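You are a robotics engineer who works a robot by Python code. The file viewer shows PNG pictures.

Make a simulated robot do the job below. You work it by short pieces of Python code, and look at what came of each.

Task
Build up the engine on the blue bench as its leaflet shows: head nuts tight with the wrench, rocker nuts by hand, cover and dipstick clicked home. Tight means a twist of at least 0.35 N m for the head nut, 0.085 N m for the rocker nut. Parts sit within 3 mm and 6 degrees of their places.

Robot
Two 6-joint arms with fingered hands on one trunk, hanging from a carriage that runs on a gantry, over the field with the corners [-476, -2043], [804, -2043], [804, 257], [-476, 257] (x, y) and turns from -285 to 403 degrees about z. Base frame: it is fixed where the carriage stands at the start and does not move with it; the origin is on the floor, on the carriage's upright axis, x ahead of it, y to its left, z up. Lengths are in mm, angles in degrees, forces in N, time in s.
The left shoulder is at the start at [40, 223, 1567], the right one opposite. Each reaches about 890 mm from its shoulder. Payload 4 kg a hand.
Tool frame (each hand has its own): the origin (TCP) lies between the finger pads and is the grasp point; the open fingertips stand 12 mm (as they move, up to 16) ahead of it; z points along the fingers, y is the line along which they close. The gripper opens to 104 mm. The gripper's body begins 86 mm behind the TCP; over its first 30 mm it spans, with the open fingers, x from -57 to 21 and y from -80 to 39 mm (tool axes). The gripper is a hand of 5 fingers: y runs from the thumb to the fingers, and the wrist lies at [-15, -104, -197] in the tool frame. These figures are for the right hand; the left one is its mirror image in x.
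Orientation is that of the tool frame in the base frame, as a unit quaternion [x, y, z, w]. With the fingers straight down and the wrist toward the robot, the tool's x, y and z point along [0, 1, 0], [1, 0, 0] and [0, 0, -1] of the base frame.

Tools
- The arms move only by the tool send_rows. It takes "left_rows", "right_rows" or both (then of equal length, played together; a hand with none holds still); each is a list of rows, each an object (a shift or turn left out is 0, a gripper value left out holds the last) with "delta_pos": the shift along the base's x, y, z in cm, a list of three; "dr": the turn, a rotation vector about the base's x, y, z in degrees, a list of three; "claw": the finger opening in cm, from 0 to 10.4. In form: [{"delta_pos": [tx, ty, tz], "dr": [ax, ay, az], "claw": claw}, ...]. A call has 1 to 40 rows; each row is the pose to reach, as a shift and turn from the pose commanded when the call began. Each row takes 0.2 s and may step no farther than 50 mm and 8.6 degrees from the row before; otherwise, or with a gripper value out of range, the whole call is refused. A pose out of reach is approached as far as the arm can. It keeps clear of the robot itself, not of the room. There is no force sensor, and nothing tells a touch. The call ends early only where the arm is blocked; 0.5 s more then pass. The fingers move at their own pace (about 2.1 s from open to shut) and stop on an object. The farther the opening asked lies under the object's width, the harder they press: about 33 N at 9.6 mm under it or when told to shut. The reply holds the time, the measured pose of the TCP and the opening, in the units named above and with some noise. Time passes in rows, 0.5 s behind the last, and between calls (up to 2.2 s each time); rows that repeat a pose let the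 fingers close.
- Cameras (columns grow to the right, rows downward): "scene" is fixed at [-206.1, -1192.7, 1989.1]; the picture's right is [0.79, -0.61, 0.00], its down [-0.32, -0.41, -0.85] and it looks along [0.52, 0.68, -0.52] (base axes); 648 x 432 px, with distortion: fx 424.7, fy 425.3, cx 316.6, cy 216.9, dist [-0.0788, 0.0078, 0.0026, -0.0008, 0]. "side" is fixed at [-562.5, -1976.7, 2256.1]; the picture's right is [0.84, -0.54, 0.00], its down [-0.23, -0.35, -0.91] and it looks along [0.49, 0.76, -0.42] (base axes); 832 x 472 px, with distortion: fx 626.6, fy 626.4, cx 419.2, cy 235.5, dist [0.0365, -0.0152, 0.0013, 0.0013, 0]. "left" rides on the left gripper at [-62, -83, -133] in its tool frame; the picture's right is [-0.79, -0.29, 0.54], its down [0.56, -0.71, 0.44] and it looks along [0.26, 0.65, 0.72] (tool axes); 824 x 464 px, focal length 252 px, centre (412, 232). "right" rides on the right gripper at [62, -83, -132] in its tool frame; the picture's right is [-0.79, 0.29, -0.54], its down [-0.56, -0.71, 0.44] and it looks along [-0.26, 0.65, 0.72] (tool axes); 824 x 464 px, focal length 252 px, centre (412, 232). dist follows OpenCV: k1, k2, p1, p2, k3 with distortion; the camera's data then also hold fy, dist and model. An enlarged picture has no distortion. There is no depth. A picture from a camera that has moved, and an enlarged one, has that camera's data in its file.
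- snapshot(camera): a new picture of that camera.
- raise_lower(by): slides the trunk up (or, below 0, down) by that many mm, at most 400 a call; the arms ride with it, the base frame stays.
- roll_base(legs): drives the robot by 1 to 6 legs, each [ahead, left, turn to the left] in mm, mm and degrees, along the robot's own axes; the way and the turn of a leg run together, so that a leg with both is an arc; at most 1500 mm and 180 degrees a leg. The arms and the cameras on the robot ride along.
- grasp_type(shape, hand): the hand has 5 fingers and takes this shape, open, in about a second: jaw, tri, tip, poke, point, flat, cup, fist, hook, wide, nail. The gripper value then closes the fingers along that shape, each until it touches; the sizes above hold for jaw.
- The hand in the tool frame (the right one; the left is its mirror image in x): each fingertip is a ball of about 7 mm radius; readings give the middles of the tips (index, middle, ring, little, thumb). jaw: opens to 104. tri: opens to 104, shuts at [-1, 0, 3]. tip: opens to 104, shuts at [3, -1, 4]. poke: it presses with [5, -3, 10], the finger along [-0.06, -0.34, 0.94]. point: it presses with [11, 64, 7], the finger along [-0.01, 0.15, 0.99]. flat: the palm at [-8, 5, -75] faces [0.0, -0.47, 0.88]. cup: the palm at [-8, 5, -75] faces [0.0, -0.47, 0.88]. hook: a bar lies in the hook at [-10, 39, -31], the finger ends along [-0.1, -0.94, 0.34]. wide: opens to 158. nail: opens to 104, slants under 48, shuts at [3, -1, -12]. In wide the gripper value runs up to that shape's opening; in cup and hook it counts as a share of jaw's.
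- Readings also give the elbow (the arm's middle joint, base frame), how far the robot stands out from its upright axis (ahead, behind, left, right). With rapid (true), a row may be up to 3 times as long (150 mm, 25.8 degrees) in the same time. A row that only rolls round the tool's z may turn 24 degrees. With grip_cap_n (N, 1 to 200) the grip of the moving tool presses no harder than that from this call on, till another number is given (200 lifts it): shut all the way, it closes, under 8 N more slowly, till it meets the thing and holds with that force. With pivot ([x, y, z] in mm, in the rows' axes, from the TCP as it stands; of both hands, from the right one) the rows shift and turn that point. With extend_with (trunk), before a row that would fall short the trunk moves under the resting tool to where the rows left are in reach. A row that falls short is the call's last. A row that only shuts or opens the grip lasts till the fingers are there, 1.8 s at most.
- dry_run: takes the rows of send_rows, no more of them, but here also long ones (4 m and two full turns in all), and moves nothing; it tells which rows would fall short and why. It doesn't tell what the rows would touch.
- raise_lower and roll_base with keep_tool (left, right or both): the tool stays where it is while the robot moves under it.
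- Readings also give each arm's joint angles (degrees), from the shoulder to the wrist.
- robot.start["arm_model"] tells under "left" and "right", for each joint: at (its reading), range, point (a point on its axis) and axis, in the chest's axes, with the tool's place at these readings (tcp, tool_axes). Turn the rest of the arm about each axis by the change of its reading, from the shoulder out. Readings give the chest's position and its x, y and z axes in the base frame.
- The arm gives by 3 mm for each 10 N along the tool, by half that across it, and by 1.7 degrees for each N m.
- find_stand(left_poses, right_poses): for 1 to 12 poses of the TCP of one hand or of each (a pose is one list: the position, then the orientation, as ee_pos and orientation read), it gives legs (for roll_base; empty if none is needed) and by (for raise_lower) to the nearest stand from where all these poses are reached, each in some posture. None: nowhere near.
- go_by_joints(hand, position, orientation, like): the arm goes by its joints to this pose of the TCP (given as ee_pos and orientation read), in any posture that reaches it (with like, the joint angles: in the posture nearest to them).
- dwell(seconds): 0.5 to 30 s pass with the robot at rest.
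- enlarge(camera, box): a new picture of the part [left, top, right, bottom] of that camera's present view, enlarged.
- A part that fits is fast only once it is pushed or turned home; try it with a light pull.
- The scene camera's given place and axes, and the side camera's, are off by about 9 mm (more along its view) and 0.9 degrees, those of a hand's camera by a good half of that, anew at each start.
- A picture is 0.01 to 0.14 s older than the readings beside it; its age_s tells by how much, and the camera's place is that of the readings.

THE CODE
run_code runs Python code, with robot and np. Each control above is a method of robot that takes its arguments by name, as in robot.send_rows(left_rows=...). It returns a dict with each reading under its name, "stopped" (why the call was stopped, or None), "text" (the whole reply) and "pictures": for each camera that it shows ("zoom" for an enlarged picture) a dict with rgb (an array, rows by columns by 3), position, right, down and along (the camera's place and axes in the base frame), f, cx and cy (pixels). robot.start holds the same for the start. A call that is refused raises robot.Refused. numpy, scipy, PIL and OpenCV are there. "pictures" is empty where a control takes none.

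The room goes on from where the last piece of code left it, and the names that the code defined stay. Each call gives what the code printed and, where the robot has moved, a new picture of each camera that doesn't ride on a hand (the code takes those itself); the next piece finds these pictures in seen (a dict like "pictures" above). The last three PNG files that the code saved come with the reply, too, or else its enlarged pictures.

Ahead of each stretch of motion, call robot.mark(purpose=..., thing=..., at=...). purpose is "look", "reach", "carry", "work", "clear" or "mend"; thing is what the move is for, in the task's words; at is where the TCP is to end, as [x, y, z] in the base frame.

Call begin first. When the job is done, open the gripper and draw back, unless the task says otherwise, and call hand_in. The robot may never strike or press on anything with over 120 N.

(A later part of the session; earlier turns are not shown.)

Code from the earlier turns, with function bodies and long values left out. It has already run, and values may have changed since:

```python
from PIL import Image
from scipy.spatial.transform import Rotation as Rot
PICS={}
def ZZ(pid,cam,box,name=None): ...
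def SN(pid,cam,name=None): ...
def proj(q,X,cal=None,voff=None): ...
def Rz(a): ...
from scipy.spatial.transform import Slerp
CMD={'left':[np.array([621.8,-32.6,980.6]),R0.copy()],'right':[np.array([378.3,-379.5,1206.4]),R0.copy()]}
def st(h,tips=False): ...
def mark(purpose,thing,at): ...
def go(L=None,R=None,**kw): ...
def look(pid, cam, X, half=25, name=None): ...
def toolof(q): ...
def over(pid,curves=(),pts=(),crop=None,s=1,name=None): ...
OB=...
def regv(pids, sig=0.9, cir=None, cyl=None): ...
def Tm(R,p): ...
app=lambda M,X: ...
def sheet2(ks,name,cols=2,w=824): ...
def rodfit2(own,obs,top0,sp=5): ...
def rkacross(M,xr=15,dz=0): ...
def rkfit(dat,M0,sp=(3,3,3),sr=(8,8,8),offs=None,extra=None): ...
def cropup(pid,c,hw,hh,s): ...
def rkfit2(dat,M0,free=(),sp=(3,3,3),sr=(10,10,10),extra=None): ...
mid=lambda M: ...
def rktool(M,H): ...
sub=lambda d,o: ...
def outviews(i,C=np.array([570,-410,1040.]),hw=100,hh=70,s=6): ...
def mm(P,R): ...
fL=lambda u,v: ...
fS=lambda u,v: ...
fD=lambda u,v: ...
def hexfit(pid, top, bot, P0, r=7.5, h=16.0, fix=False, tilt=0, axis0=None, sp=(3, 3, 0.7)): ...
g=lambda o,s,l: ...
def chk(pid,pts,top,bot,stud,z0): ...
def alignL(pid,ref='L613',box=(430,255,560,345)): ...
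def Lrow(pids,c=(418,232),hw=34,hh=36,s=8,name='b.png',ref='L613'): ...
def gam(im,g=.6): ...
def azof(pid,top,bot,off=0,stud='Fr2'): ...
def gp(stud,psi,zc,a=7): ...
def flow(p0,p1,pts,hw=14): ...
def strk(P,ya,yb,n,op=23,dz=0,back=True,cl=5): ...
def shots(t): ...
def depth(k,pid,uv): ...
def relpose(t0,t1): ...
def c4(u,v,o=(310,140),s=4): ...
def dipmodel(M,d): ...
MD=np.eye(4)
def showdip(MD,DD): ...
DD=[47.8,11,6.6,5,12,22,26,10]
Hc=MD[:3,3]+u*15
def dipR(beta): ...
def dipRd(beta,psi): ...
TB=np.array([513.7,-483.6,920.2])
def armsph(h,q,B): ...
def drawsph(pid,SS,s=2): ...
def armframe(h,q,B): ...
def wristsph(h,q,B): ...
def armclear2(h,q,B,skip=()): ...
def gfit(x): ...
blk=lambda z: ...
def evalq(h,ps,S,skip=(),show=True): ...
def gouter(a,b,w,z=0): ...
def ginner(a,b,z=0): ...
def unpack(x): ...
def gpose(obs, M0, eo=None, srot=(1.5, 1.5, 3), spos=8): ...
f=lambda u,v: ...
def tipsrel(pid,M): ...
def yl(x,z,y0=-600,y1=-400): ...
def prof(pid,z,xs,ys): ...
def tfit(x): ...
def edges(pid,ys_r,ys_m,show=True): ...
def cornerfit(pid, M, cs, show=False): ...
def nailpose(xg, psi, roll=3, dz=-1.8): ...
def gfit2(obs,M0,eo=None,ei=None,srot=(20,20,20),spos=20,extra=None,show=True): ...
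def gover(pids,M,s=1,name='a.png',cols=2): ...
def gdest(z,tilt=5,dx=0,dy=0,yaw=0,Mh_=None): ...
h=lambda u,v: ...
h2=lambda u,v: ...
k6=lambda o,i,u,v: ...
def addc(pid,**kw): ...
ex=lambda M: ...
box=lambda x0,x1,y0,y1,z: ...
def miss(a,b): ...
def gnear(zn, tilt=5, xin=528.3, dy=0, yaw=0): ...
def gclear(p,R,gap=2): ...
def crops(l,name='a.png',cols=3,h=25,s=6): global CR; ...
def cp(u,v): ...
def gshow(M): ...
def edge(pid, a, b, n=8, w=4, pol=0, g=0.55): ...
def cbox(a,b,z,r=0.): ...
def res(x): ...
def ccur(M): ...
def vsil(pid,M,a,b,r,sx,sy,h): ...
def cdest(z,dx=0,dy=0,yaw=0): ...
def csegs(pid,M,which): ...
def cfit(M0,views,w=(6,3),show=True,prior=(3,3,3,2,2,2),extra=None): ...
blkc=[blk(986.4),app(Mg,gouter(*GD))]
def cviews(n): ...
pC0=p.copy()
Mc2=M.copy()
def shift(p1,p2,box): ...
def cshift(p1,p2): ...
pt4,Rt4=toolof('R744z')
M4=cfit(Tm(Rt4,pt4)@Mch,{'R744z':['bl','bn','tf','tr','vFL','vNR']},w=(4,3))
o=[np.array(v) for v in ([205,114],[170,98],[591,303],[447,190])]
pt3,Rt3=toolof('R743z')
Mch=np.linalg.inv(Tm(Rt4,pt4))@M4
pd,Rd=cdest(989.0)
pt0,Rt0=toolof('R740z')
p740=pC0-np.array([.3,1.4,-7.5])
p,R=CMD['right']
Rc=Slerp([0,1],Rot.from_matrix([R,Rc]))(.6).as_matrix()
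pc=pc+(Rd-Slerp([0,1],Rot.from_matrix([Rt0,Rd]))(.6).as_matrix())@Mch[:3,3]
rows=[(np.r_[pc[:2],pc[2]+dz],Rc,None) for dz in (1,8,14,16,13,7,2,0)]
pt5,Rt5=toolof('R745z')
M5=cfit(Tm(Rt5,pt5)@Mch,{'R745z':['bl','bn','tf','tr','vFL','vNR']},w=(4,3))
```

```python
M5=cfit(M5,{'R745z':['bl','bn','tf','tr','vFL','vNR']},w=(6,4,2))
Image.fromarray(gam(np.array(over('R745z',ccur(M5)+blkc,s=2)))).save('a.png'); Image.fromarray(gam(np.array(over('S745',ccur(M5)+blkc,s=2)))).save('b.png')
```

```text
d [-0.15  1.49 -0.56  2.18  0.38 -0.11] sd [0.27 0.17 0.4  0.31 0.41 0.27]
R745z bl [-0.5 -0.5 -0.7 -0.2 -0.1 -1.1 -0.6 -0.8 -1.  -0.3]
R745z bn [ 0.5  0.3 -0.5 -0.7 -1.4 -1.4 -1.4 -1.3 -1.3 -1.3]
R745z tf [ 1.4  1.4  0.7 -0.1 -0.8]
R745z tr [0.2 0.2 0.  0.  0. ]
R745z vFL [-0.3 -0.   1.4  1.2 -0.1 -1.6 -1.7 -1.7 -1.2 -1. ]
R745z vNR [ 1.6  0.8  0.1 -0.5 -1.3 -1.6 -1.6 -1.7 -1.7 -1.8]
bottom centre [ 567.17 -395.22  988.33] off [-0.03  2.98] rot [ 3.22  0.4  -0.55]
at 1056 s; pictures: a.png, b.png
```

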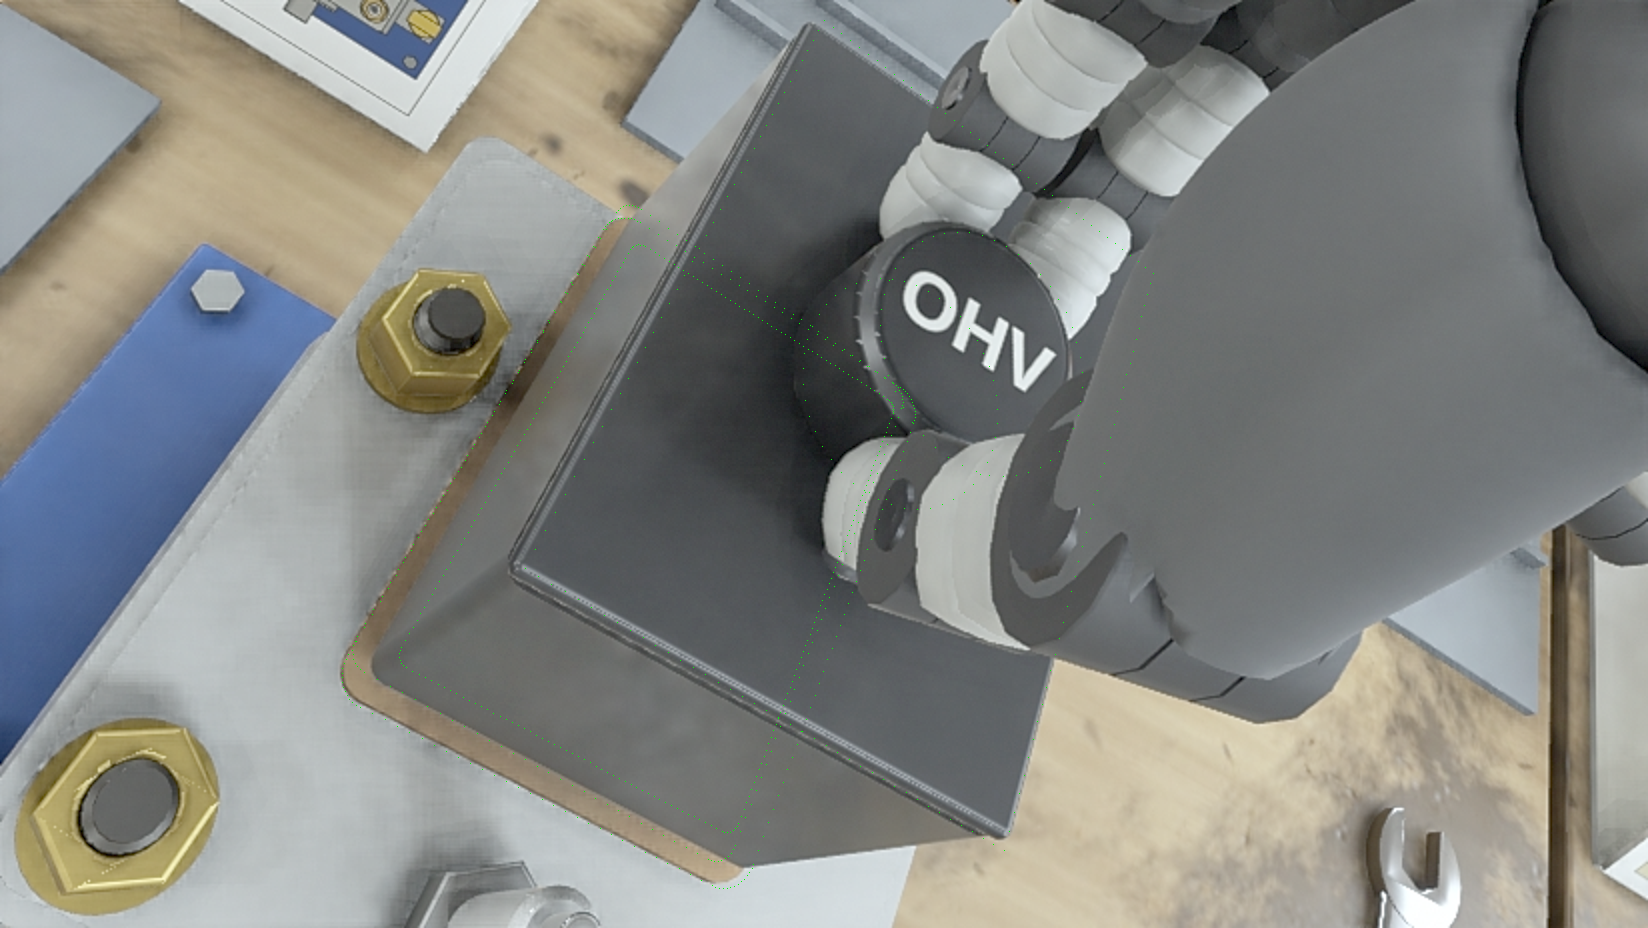

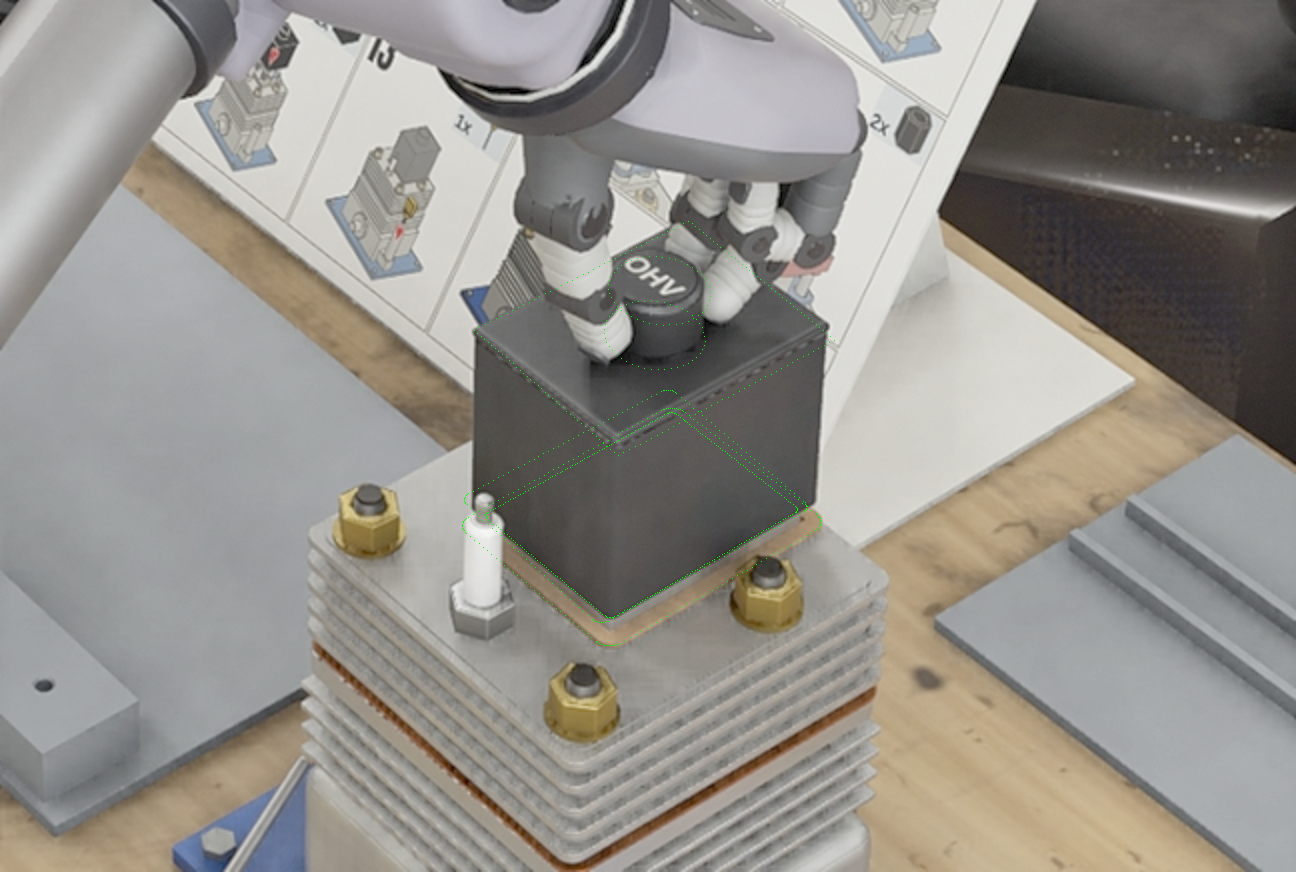

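```python
def edgec(pid,a,b,inside,n=10,w=6):
    from scipy.ndimage import map_coordinates
    I=(PICS[pid]['rgb']/255.)**.55; Cc=I[:,:,0]-I[:,:,2]; a=np.array(a,float);b=np.array(b,float); d=(b-a)/np.linalg.norm(b-a); nn=np.array([-d[1],d[0]])
    if (inside-a)@nn>0: nn=-nn
    t=np.linspace(-w,w,8*w+1); out=[]
    for s in np.linspace(0,1,n):
        c=a+(b-a)*s; pr=sum(map_coordinates(Cc,((c+k*d+t[:,None]*nn-.5)[:,::-1]).T,order=1,mode='nearest') for k in range(-3,4))
        m=np.convolve(np.gradient(pr),np.ones(9)/9,'same'); out.append(c+t[np.argmax(m)]*nn)
    return np.array(out)
_edge=edge
def cfit2(M0,pid,w=(7,4),show=True):
    global edge
    def e2(p,a,b,n=8,w=4,**k):
        sg=csegs(p,M0,['bl','bn'])
        for v in sg.values():
            uv=proj(p,v)
            if np.linalg.norm(uv[0]-a)+np.linalg.norm(uv[1]-b)<30: return edgec(p,a,b,proj(p,app(M0,np.array([0,0,30.]))),n,w)
        return _edge(p,a,b,n=n,w=w)
    edge=e2
    try: return cfit(M0,{pid:['bl','bn','tf','tr','vFL','vNR']},w=w,show=show)
    finally: edge=_edge
M5=cfit2(Tm(Rt5,pt5)@np.linalg.inv(Tm(*toolof('R740z')[::-1]))@Tm(Rz(.2),np.array([566.8,-399.5,988.9])),'R745z')
Image.fromarray(gam(np.array(over('R745z',ccur(M5)+blkc,s=2)))).save('a.png'); Image.fromarray(gam(np.array(over('S745',ccur(M5)+blkc,s=2)))).save('b.png')
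M4b=cfit2(M4,'R744z'); M2b=cfit2(Mc2,'R742z')
```

```text
d [-0.07 -1.   -0.19 -1.    0.04 -0.04] sd [0.12 0.11 0.3  0.23 0.19 0.15]
R745z bl [ 0.7  0.5  0.2  0.2  0.2 -0.  -0.2 -0.2 -0.2 -0.2]
R745z bn [ 0.5  0.2  0.5  0.   0.3 -0.2  0.1  0.1 -0.4 -0.7]
R745z tf [-0.2 -0.4 -0.2 -0.4 -0.4]
R745z tr [-0.2 -0.2 -0.4 -0.4 -0.4]
R745z vFL [-3.1 -0.  -0.5 -0.2 -0.2 -0.2  0.1 -0.1  0.9  0.7]
R745z vNR [ 0.2  0.2 -0.1 -0.1 -0.1 -0.  -0.  -0.  -0.3 -0.3]
bottom centre [ 567.29 -398.08  989.59] off [0.09 0.12] rot [-1.02 -0.17 -0.34]
d [-0.13  0.   -0.12  0.04  0.18  0.03] sd [0.12 0.1  0.28 0.23 0.21 0.13]
R744z bl [ 0.1  0.1  0.2  0.2 -0.1  0.2 -0.3 -0.3 -0.   0.3]
R744z bn [ 0.2  0.2 -0.  -0.5 -0.5 -0.7  0.3  0.8  1.3 -0.4]
R744z tf [ 0.   0.1  0.1  0.1 -1.6]
R744z tr [-0.1 -0.1 -0.1 -0.1 -0. ]
R744z vFL [-3.1  0.5 -0.3  0.   0.1  0.1 -0.1  0.2  0.2  0.5]
R744z vNR [ 0.4 -0.1 -0.1 -0.1 -0.  -0.  -0.   0.   0.  -0.2]
bottom centre [ 569.26 -397.84  988.14] off [2.06 0.36] rot [ 0.45 -0.69  0.66]
d [ 0.26 -0.03 -0.06  0.06 -0.31  0.16] sd [0.14 0.13 0.31 0.27 0.22 0.15]
R742z bl [ 0.5  0.5  0.5  1.  -0.  -0.3 -0.5 -0.5 -0.3 -0.3]
R742z bn [ 0.5  0.2  0.5  0.   0.  -0.2 -0.5 -0.5 -0.5 -0.5]
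R742z tf [-0.3 -0.3 -0.3 -0.3 -0.2]
R742z tr [-0.2 -0.2 -0.5 -0.5 -0.5]
R742z vFL [-3.1 -0.6 -0.3 -0.3 -0.1 -0.   0.2 -0.   0.2  2.8]
R742z vNR [ 0.6  0.3  0.1 -0.2 -0.2 -0.2 -0.5 -0.5 -0.7 -1. ]
bottom centre [ 567.63 -398.38  982.16] off [ 0.43 -0.18] rot [-0.29 -0.69  0.02]
at 1056 s; pictures: a.png, b.png
```

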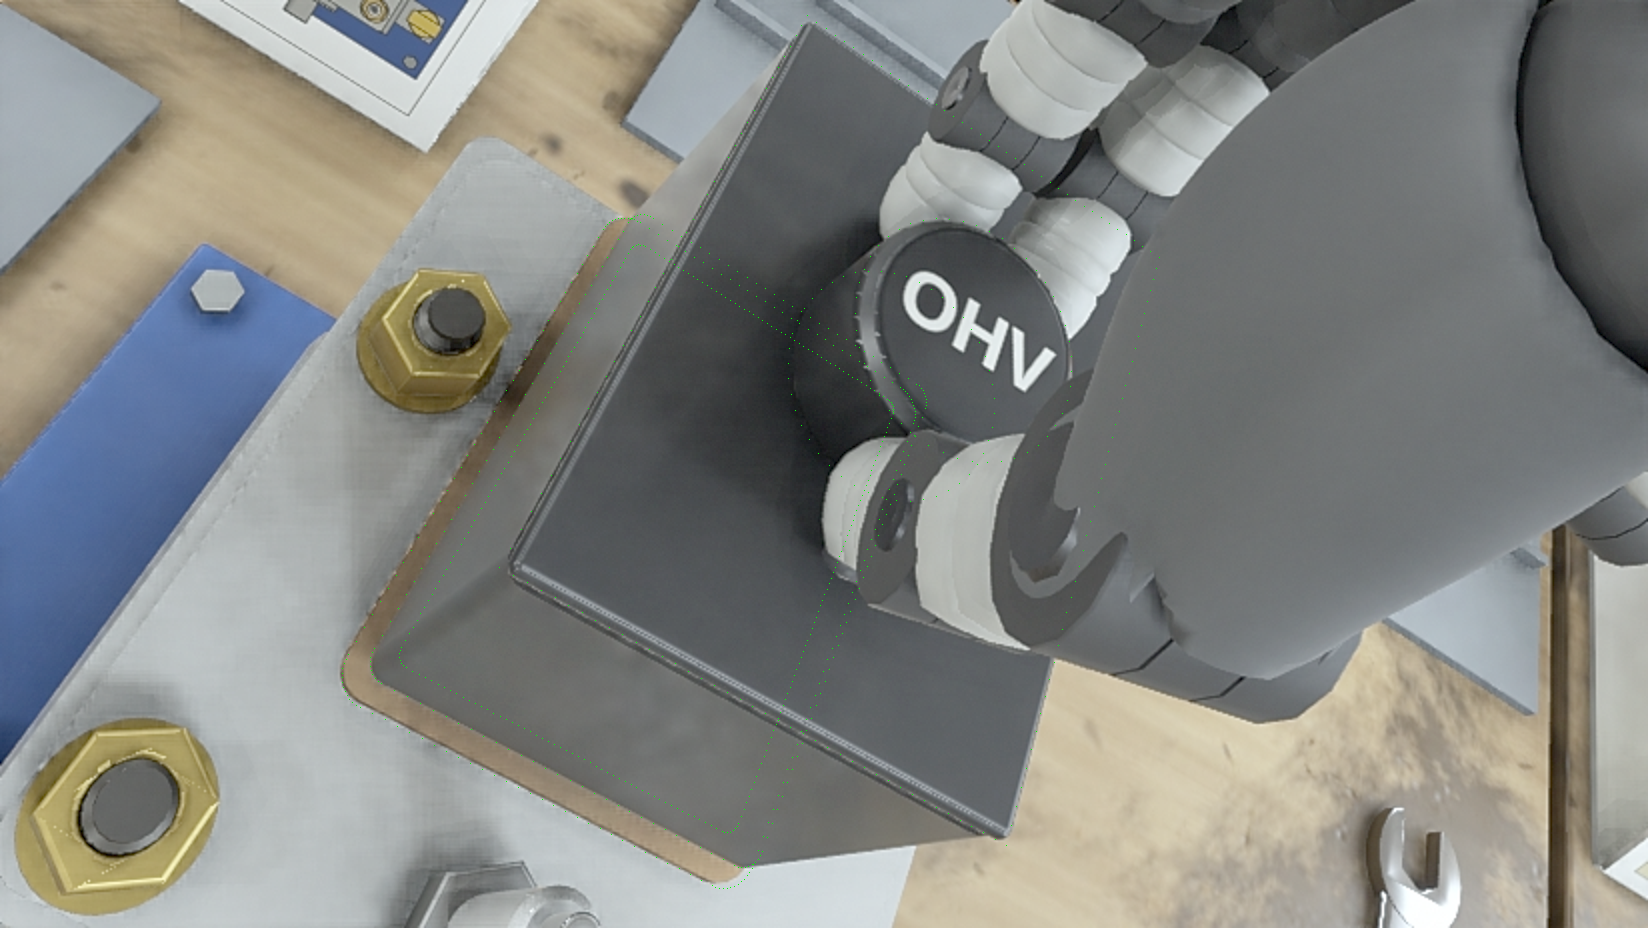

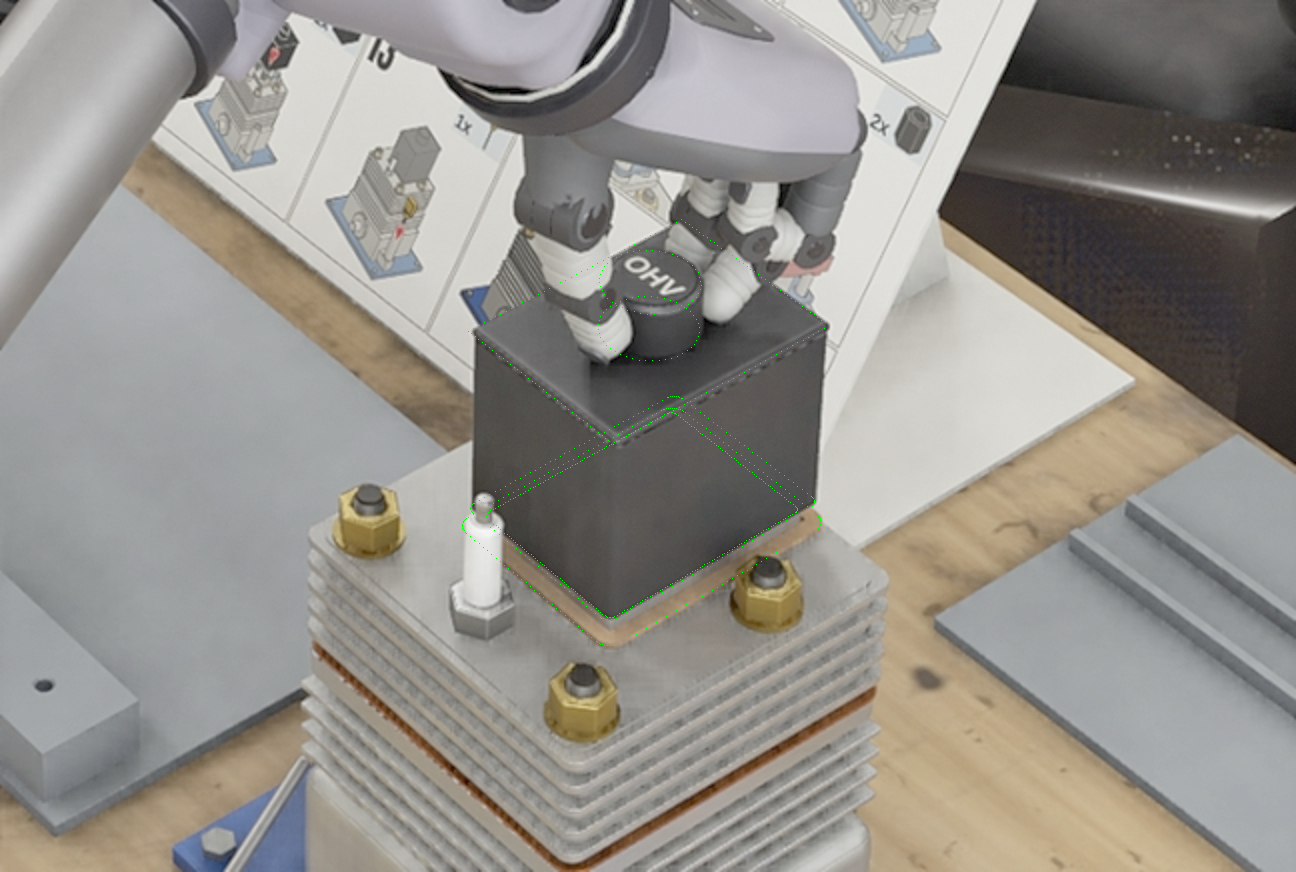

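```python
p,R=CMD['right']; pS=np.r_[p[0],p[1]-.3,1064.]
mark('work','cover',pS)
rows=[(pS+[0,0,dz],R,None) for dz in (5,2.5,0,-2.5,-5,-7.5,-10,-12.5)]
r=go(R=rows); st('right',True); cviews(746); cshift('S742','S746'); print(shift('L740','L746',[600,250,720,380]) if 0 else '')
```

```text
right t 1057.9 pos [ 569.9 -399.  1062.2] yaw 1.1 err [ 1.63 -0.26 10.7 ] [ 0.17  0.08 -0.05] gap 20.0 q [-12, 18, 0, 119, 9, -70, 18]
right t 1057.9 pos [ 569.9 -399.  1062.2] yaw 1.1 err [ 1.63 -0.26 10.7 ] [ 0.17  0.08 -0.05] gap 20.0 q [-12, 18, 0, 119, 9, -70, 18]
   tips [[6.9, 16.4, 4.5], [-10.6, 13.5, 2.6], [-27.0, -4.8, -65.8], [-42.9, -7.4, -71.0], [-0.3, -22.7, 3.1]]
R746z [199 115]
R746c [167  99]
R746c [595 301]
R746c [448 190]
S742 S746 [[0.01, -0.17], [-0.53, -0.24], [0.05, 0.2], [0.0, -0.02], [-0.01, -0.01]]
at 1058 s; pictures: scene, side, b.png, a.png
```

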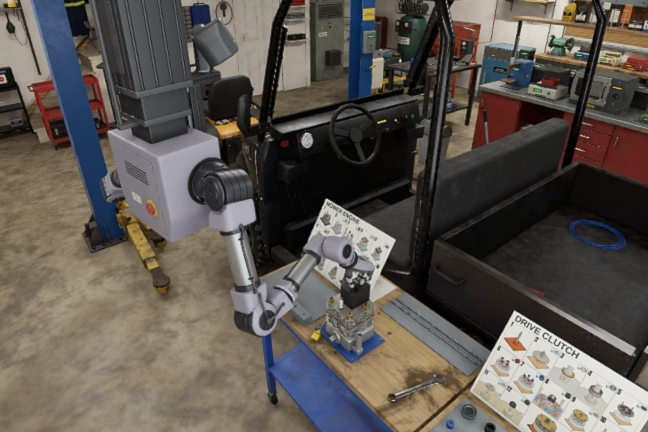

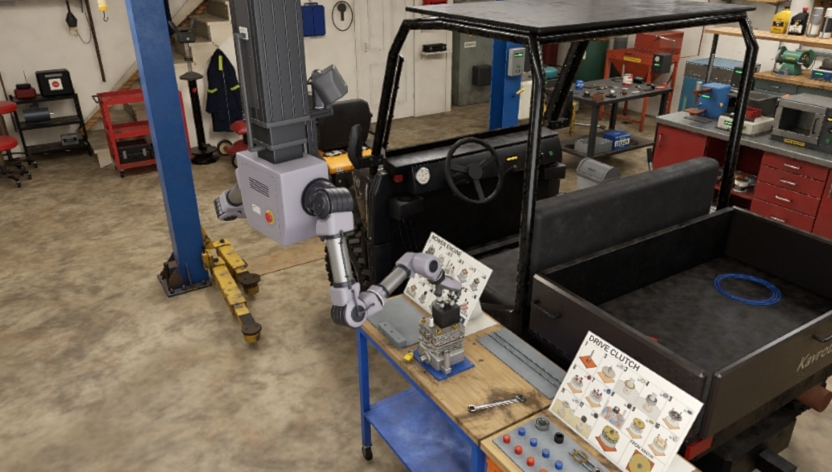

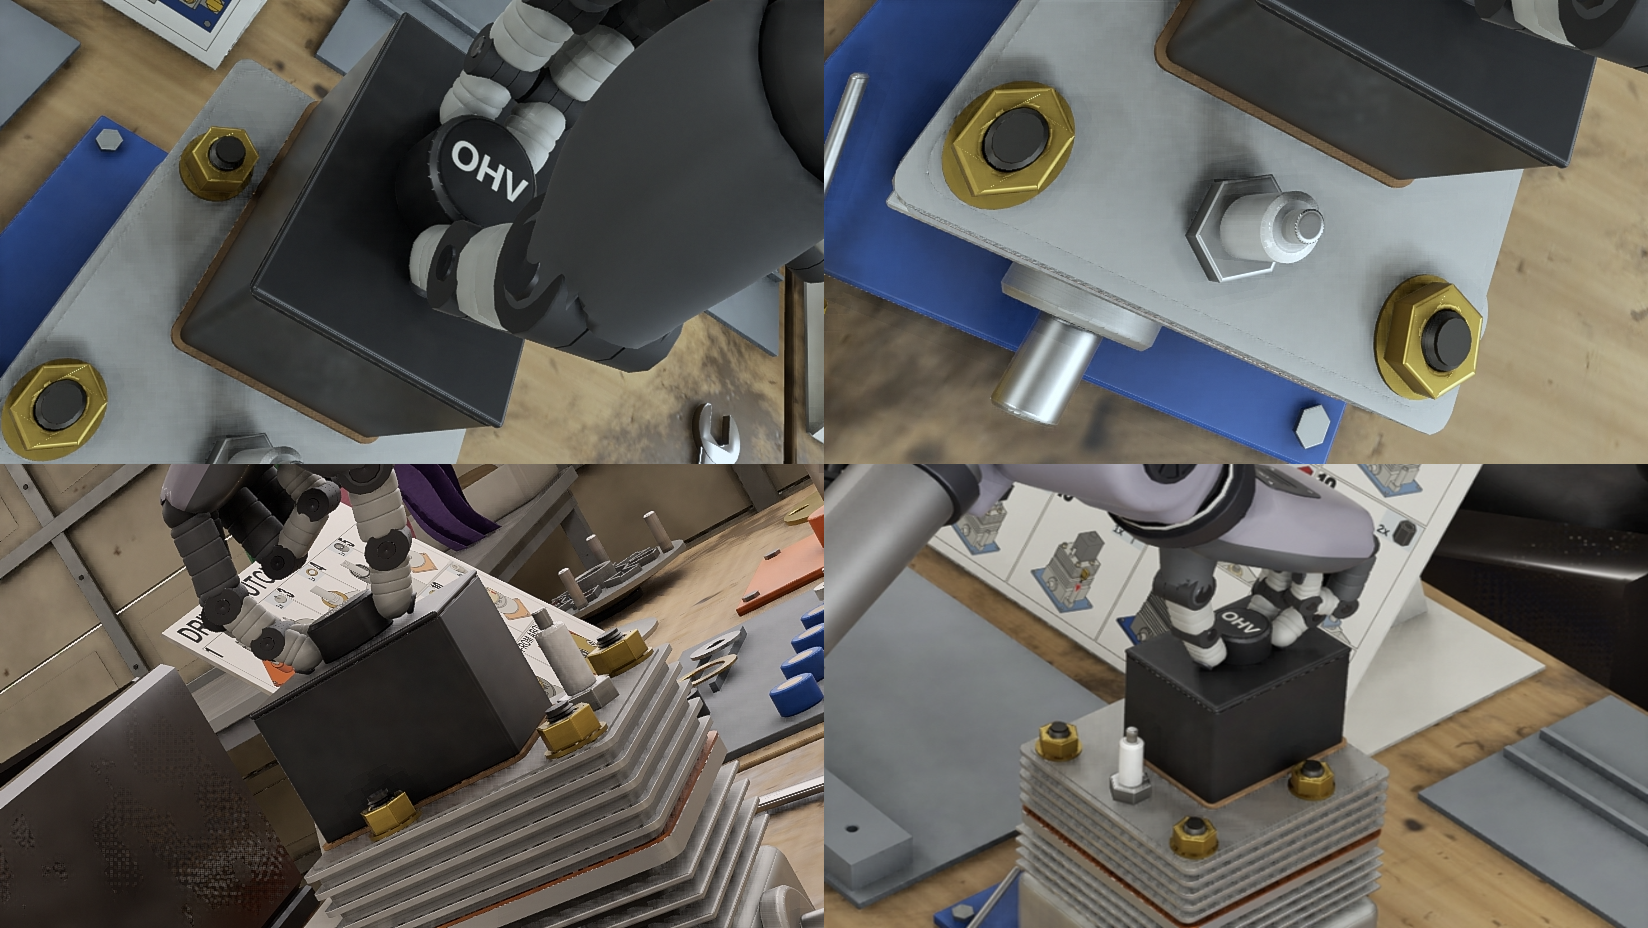

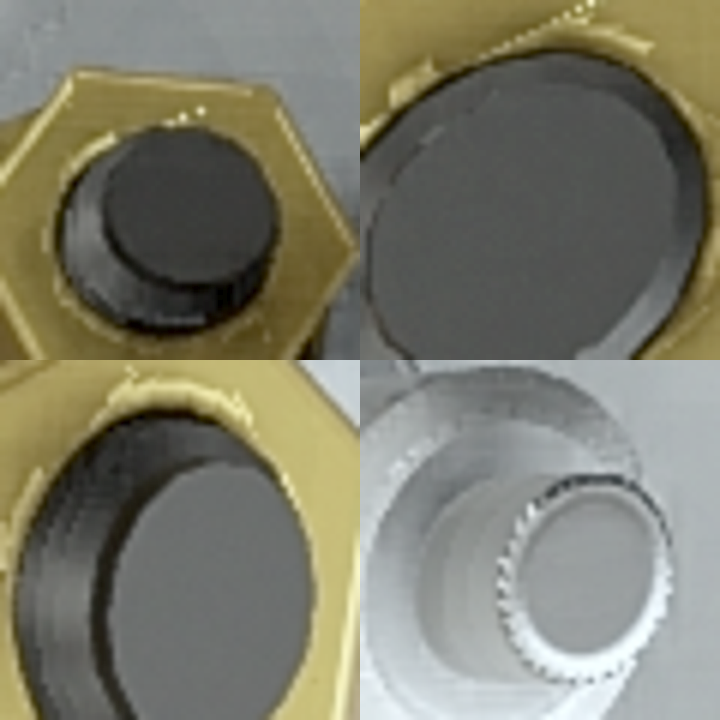

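```python
p,R=CMD['right']
rows=[(pS+[0,0,dz],R,None) for dz in (-8,-4.5,-2,-.2,1.2)]
r=go(R=rows); st('right',True); cviews(747); cshift('S746','S747')
for a,b in (('R745z','R746z'),('R745z','R747z')):
    print(a,b,shift(a,b,[245,265,285,305]),shift(a,b,[480,395,520,430]),shift(a,b,[450,125,530,200]))
```

```text
right t 1059.2 pos [ 568.6 -399.1 1063.3] yaw 1.1 err [ 0.33 -0.36 -1.9 ] [ 0.09 -0.01 -0.05] gap 19.5 q [-12, 18, 0, 120, 8, -70, 18]
right t 1059.2 pos [ 568.6 -399.1 1063.3] yaw 1.1 err [ 0.33 -0.36 -1.9 ] [ 0.09 -0.01 -0.05] gap 19.5 q [-12, 18, 0, 120, 8, -70, 18]
   tips [[6.6, 16.8, 4.1], [-10.0, 15.3, 2.2], [-27.0, -4.8, -65.8], [-42.9, -7.4, -71.0], [-1.1, -21.6, 3.3]]
R747z [199 117]
R747c [167  99]
R747c [596 300]
R747c [449 189]
S746 S747 [[-0.01, 0.03], [-0.01, 0.01], [-0.03, 0.01], [-0.0, -0.01], [0.02, 0.03]]
R745z R746z [-3.73  5.7 ] [-2.5   8.09] [0.38 5.47]
R745z R747z [-0.9   0.98] [-2.31  2.41] [0.59 2.22]
at 1059 s; pictures: scene, side, b.png, a.png
```

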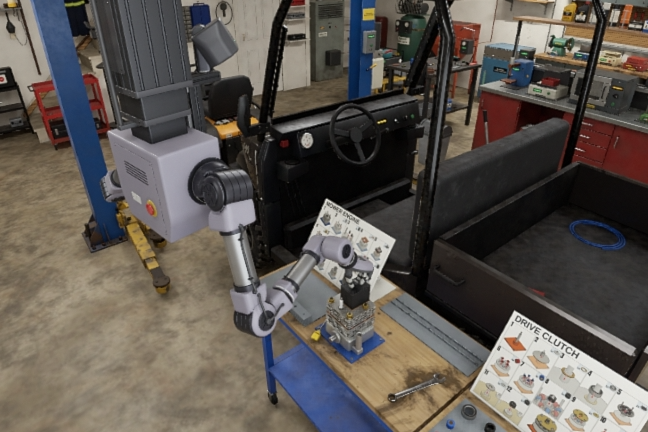

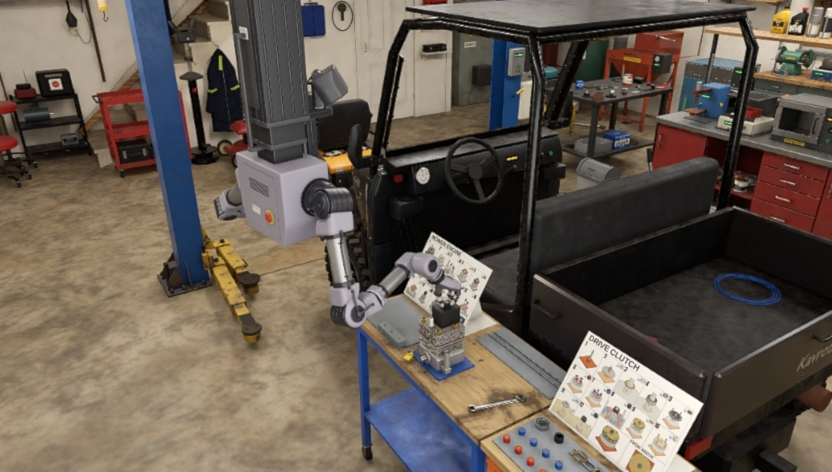

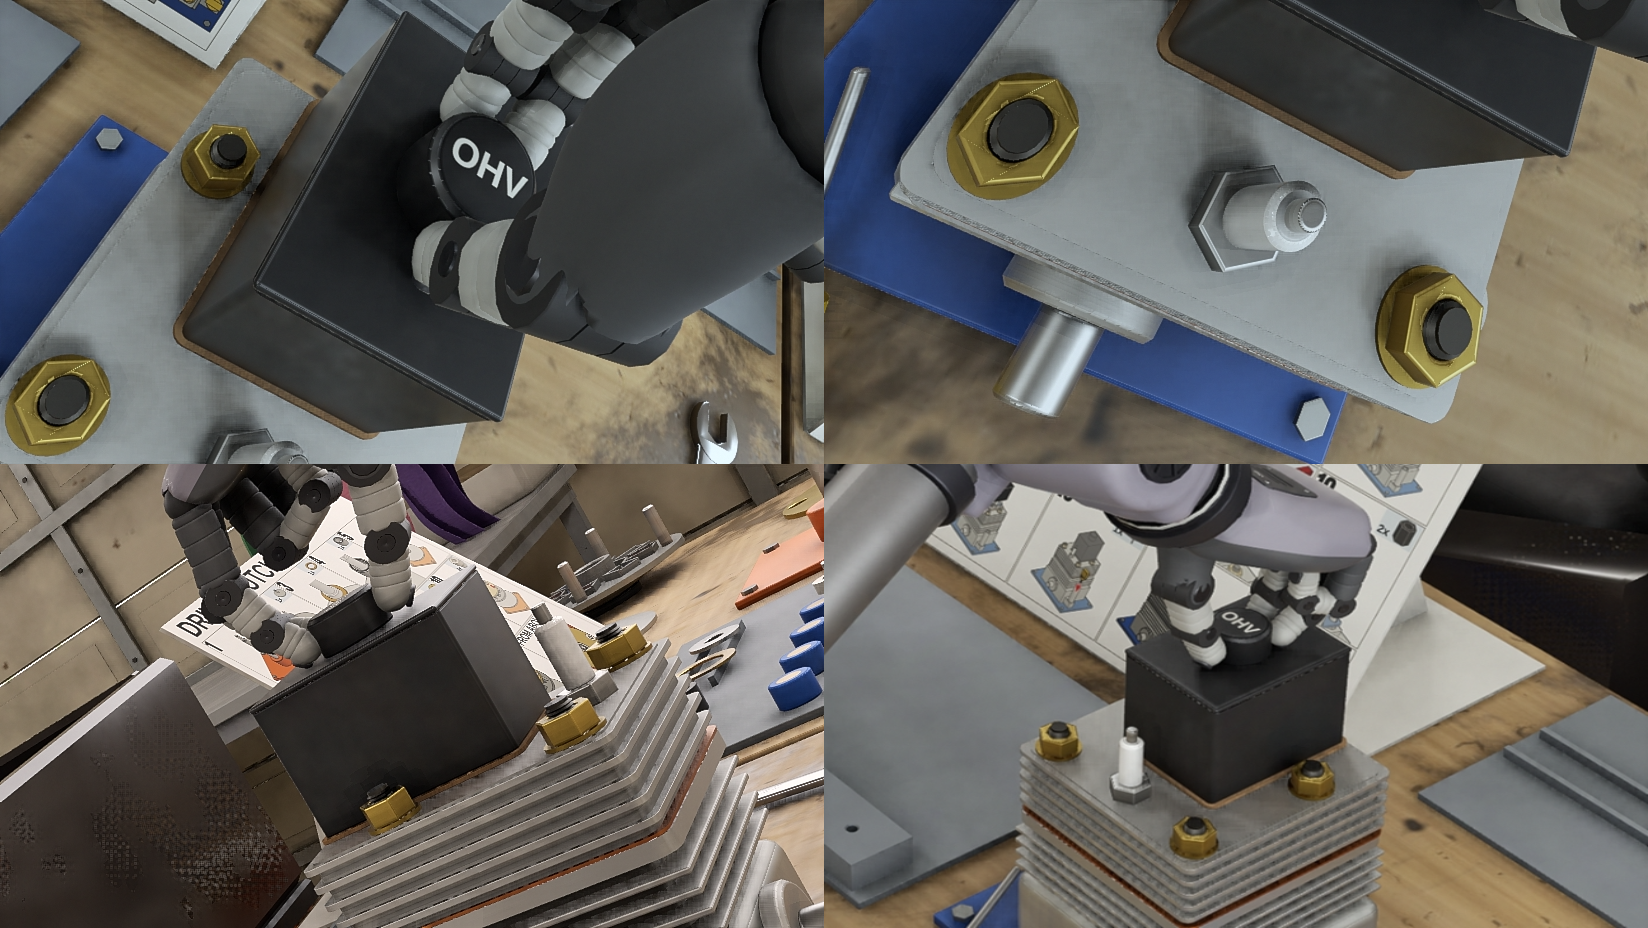

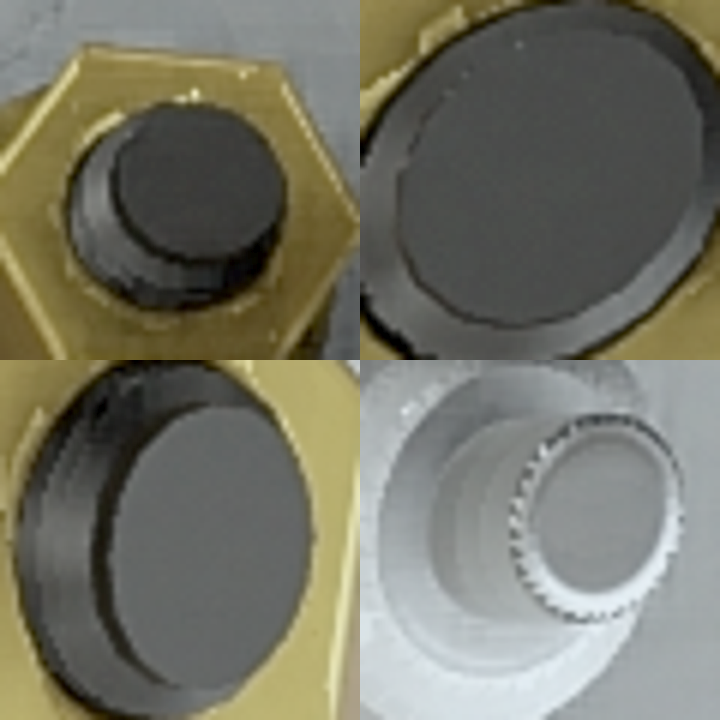

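```python
p,R=CMD['right']
r=go(R=[(p,R,None),(p,R,None)],cap=2); st('right',True)
ZZ('R748z','right',[240,215,540,384]); look('S748','scene',[567,-398,1020],half=70); cshift('S746','S748')
print(shift('R747z','R748z',[450,125,530,200]),shift('R747z','R748z',[410,220,450,280]),shift('R747z','R748z',[445,70,510,110]))
sheet2(['R747z','R748z'],'a.png')
```

```text
right t 1060.1 pos [ 568.7 -399.2 1062.9] yaw 1.1 err [ 0.43 -0.46 -2.3 ] [ 0.09 -0.01 -0.05] gap 21.5 q [-12, 18, 0, 120, 8, -70, 18]
right t 1060.1 pos [ 568.7 -399.2 1062.9] yaw 1.1 err [ 0.43 -0.46 -2.3 ] [ 0.09 -0.01 -0.05] gap 21.5 q [-12, 18, 0, 120, 8, -70, 18]
   tips [[7.0, 18.3, 3.8], [-9.7, 15.8, 2.9], [-26.5, -5.2, -65.2], [-42.6, -7.3, -70.8], [-0.2, -21.6, 3.2]]
S746 S748 [[-0.0, 0.02], [-0.07, -0.06], [-0.03, 0.01], [-0.02, -0.01], [-0.05, 0.07]]
[-1.26  1.5 ] [-3.55  5.42] [ 1.19 -2.97]
at 1060 s; pictures: scene, side, a.png
```

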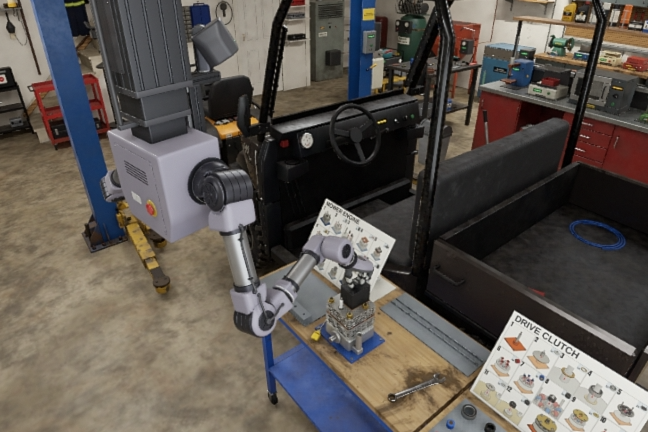

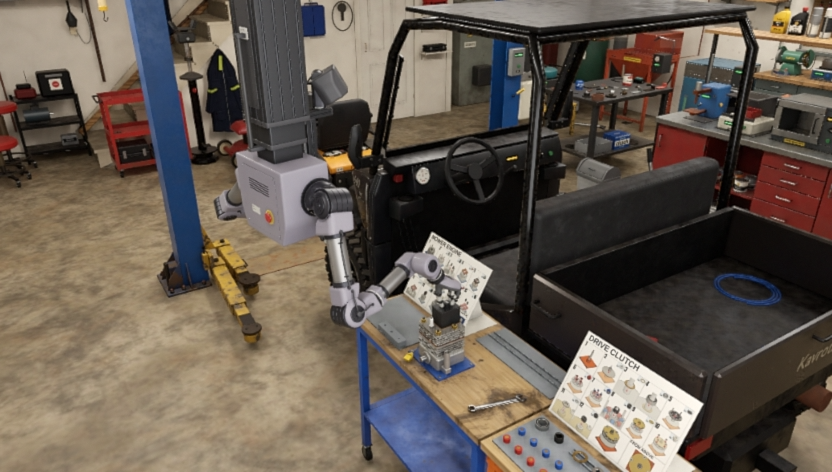

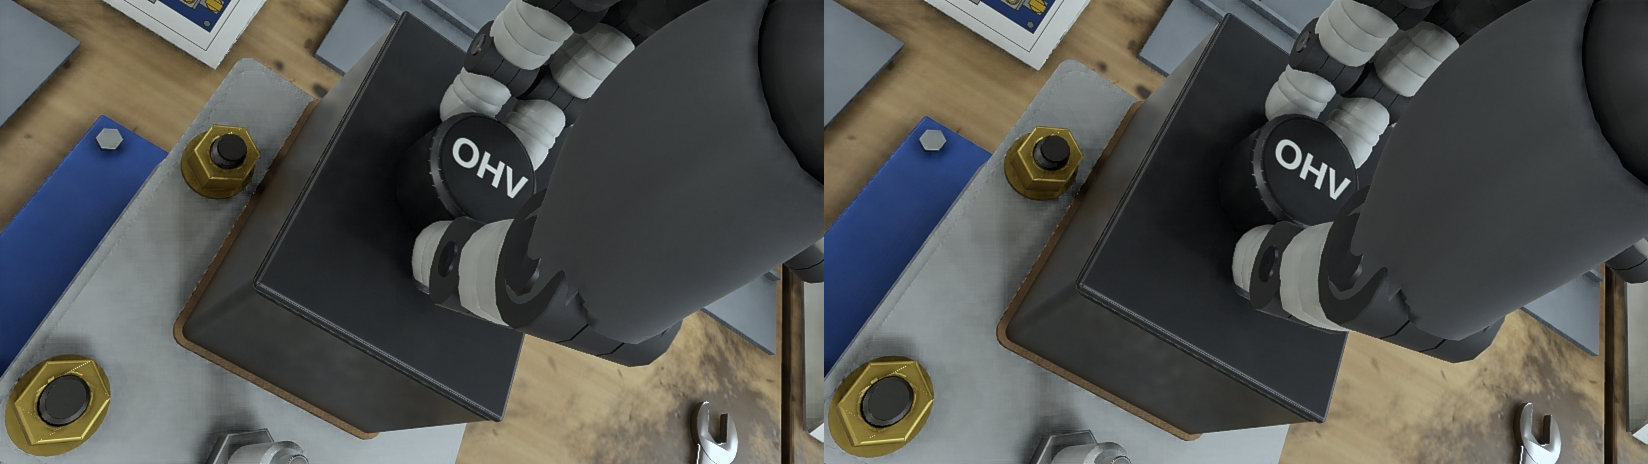

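```python
p,R=CMD['right']
r=go(R=[(p+[0,0,dz],R,None) for dz in (1.2,2.4,3.7,5)]); st('right',True)
ZZ('R749z','right',[240,215,540,384]); look('S749','scene',[567,-398,1020],half=70); look('L749','left',[560,-398,1020],half=45); cshift('S746','S749')
sheet2(['R748z','R749z','L747','L749'],'a.png')
```

```text
right t 1061.1 pos [ 568.1 -398.6 1067. ] yaw 1.1 err [-0.17  0.14 -3.2 ] [ 0.09 -0.01 -0.05] gap 22.4 q [-12, 19, 0, 120, 9, -71, 19]
right t 1061.1 pos [ 568.1 -398.6 1067. ] yaw 1.1 err [-0.17  0.14 -3.2 ] [ 0.09 -0.01 -0.05] gap 22.4 q [-12, 19, 0, 120, 9, -71, 19]
   tips [[7.0, 18.3, 3.8], [-11.1, 17.6, 2.9], [-25.6, -7.7, -60.4], [-42.7, -9.3, -65.6], [-0.2, -21.6, 3.2]]
S746 S749 [[-0.0, 0.03], [-0.12, 0.07], [-0.03, -0.0], [-0.01, 0.01], [0.02, 0.02]]
at 1061 s; pictures: scene, side, a.png
```

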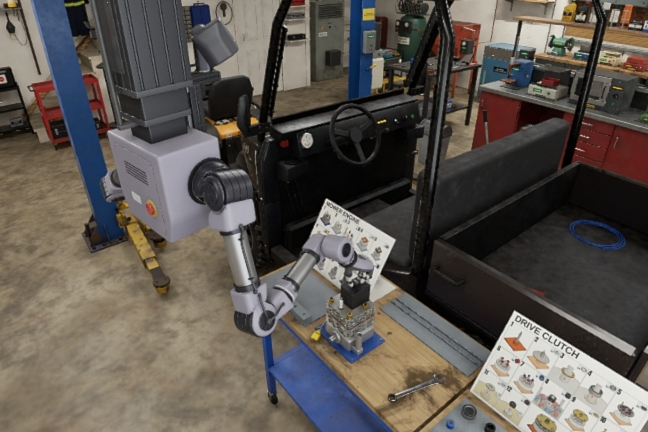

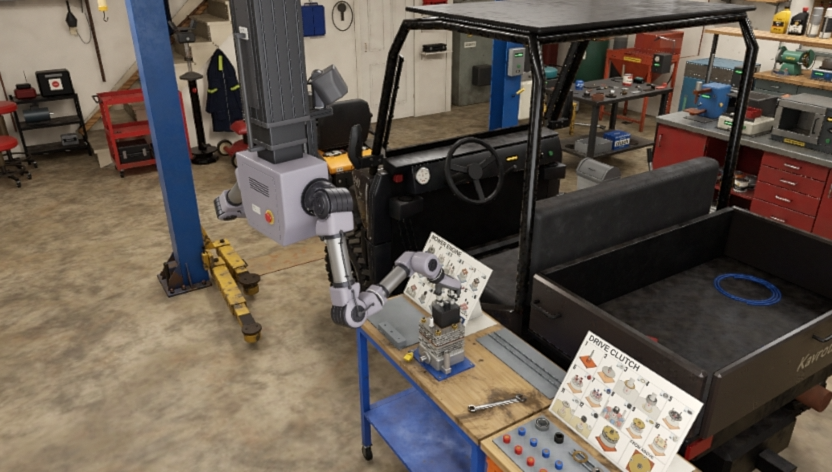

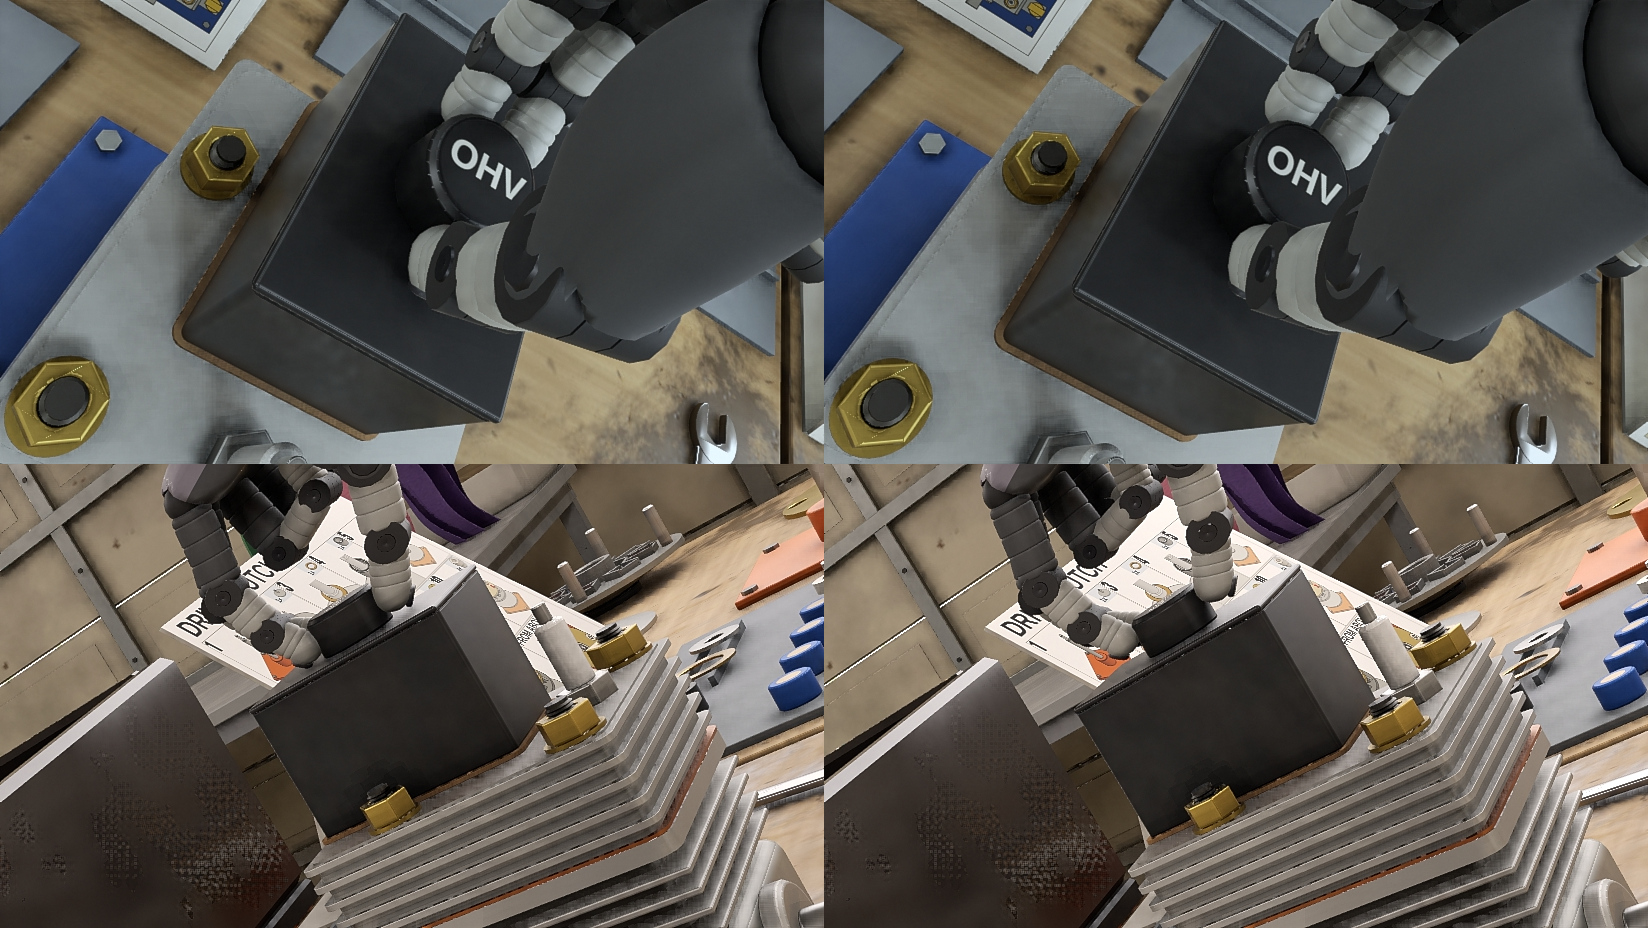

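```python
OB['cover']=('b',(567.2,-398.2,1016),(41.8,31.9,33.6),0); OB['knob']=('c',(567.2,-398.2,1040),(567.2,-398.2,1053),14.7)
print(MD,DD,TB,Hc)
look('S750','scene',[480,-410,870],half=90,name='a.png'); look('D750','side',[480,-410,870],half=90,name='b.png')
q=SN('R750','right'); ZZ('R750l','right',[215,150,355,229],'c.png')
```

```text
[[  -0.25   -0.34   -0.91  457.68]
 [  -0.09    0.94   -0.33 -326.64]
 [   0.96    0.     -0.27  832.36]
 [   0.      0.      0.      1.  ]] [47.8, 11, 6.6, 5, 12, 22, 26, 10] [ 513.7 -483.6  920.2] [ 444.09 -331.53  828.31]
at 1061 s; pictures: a.png, b.png, c.png
```

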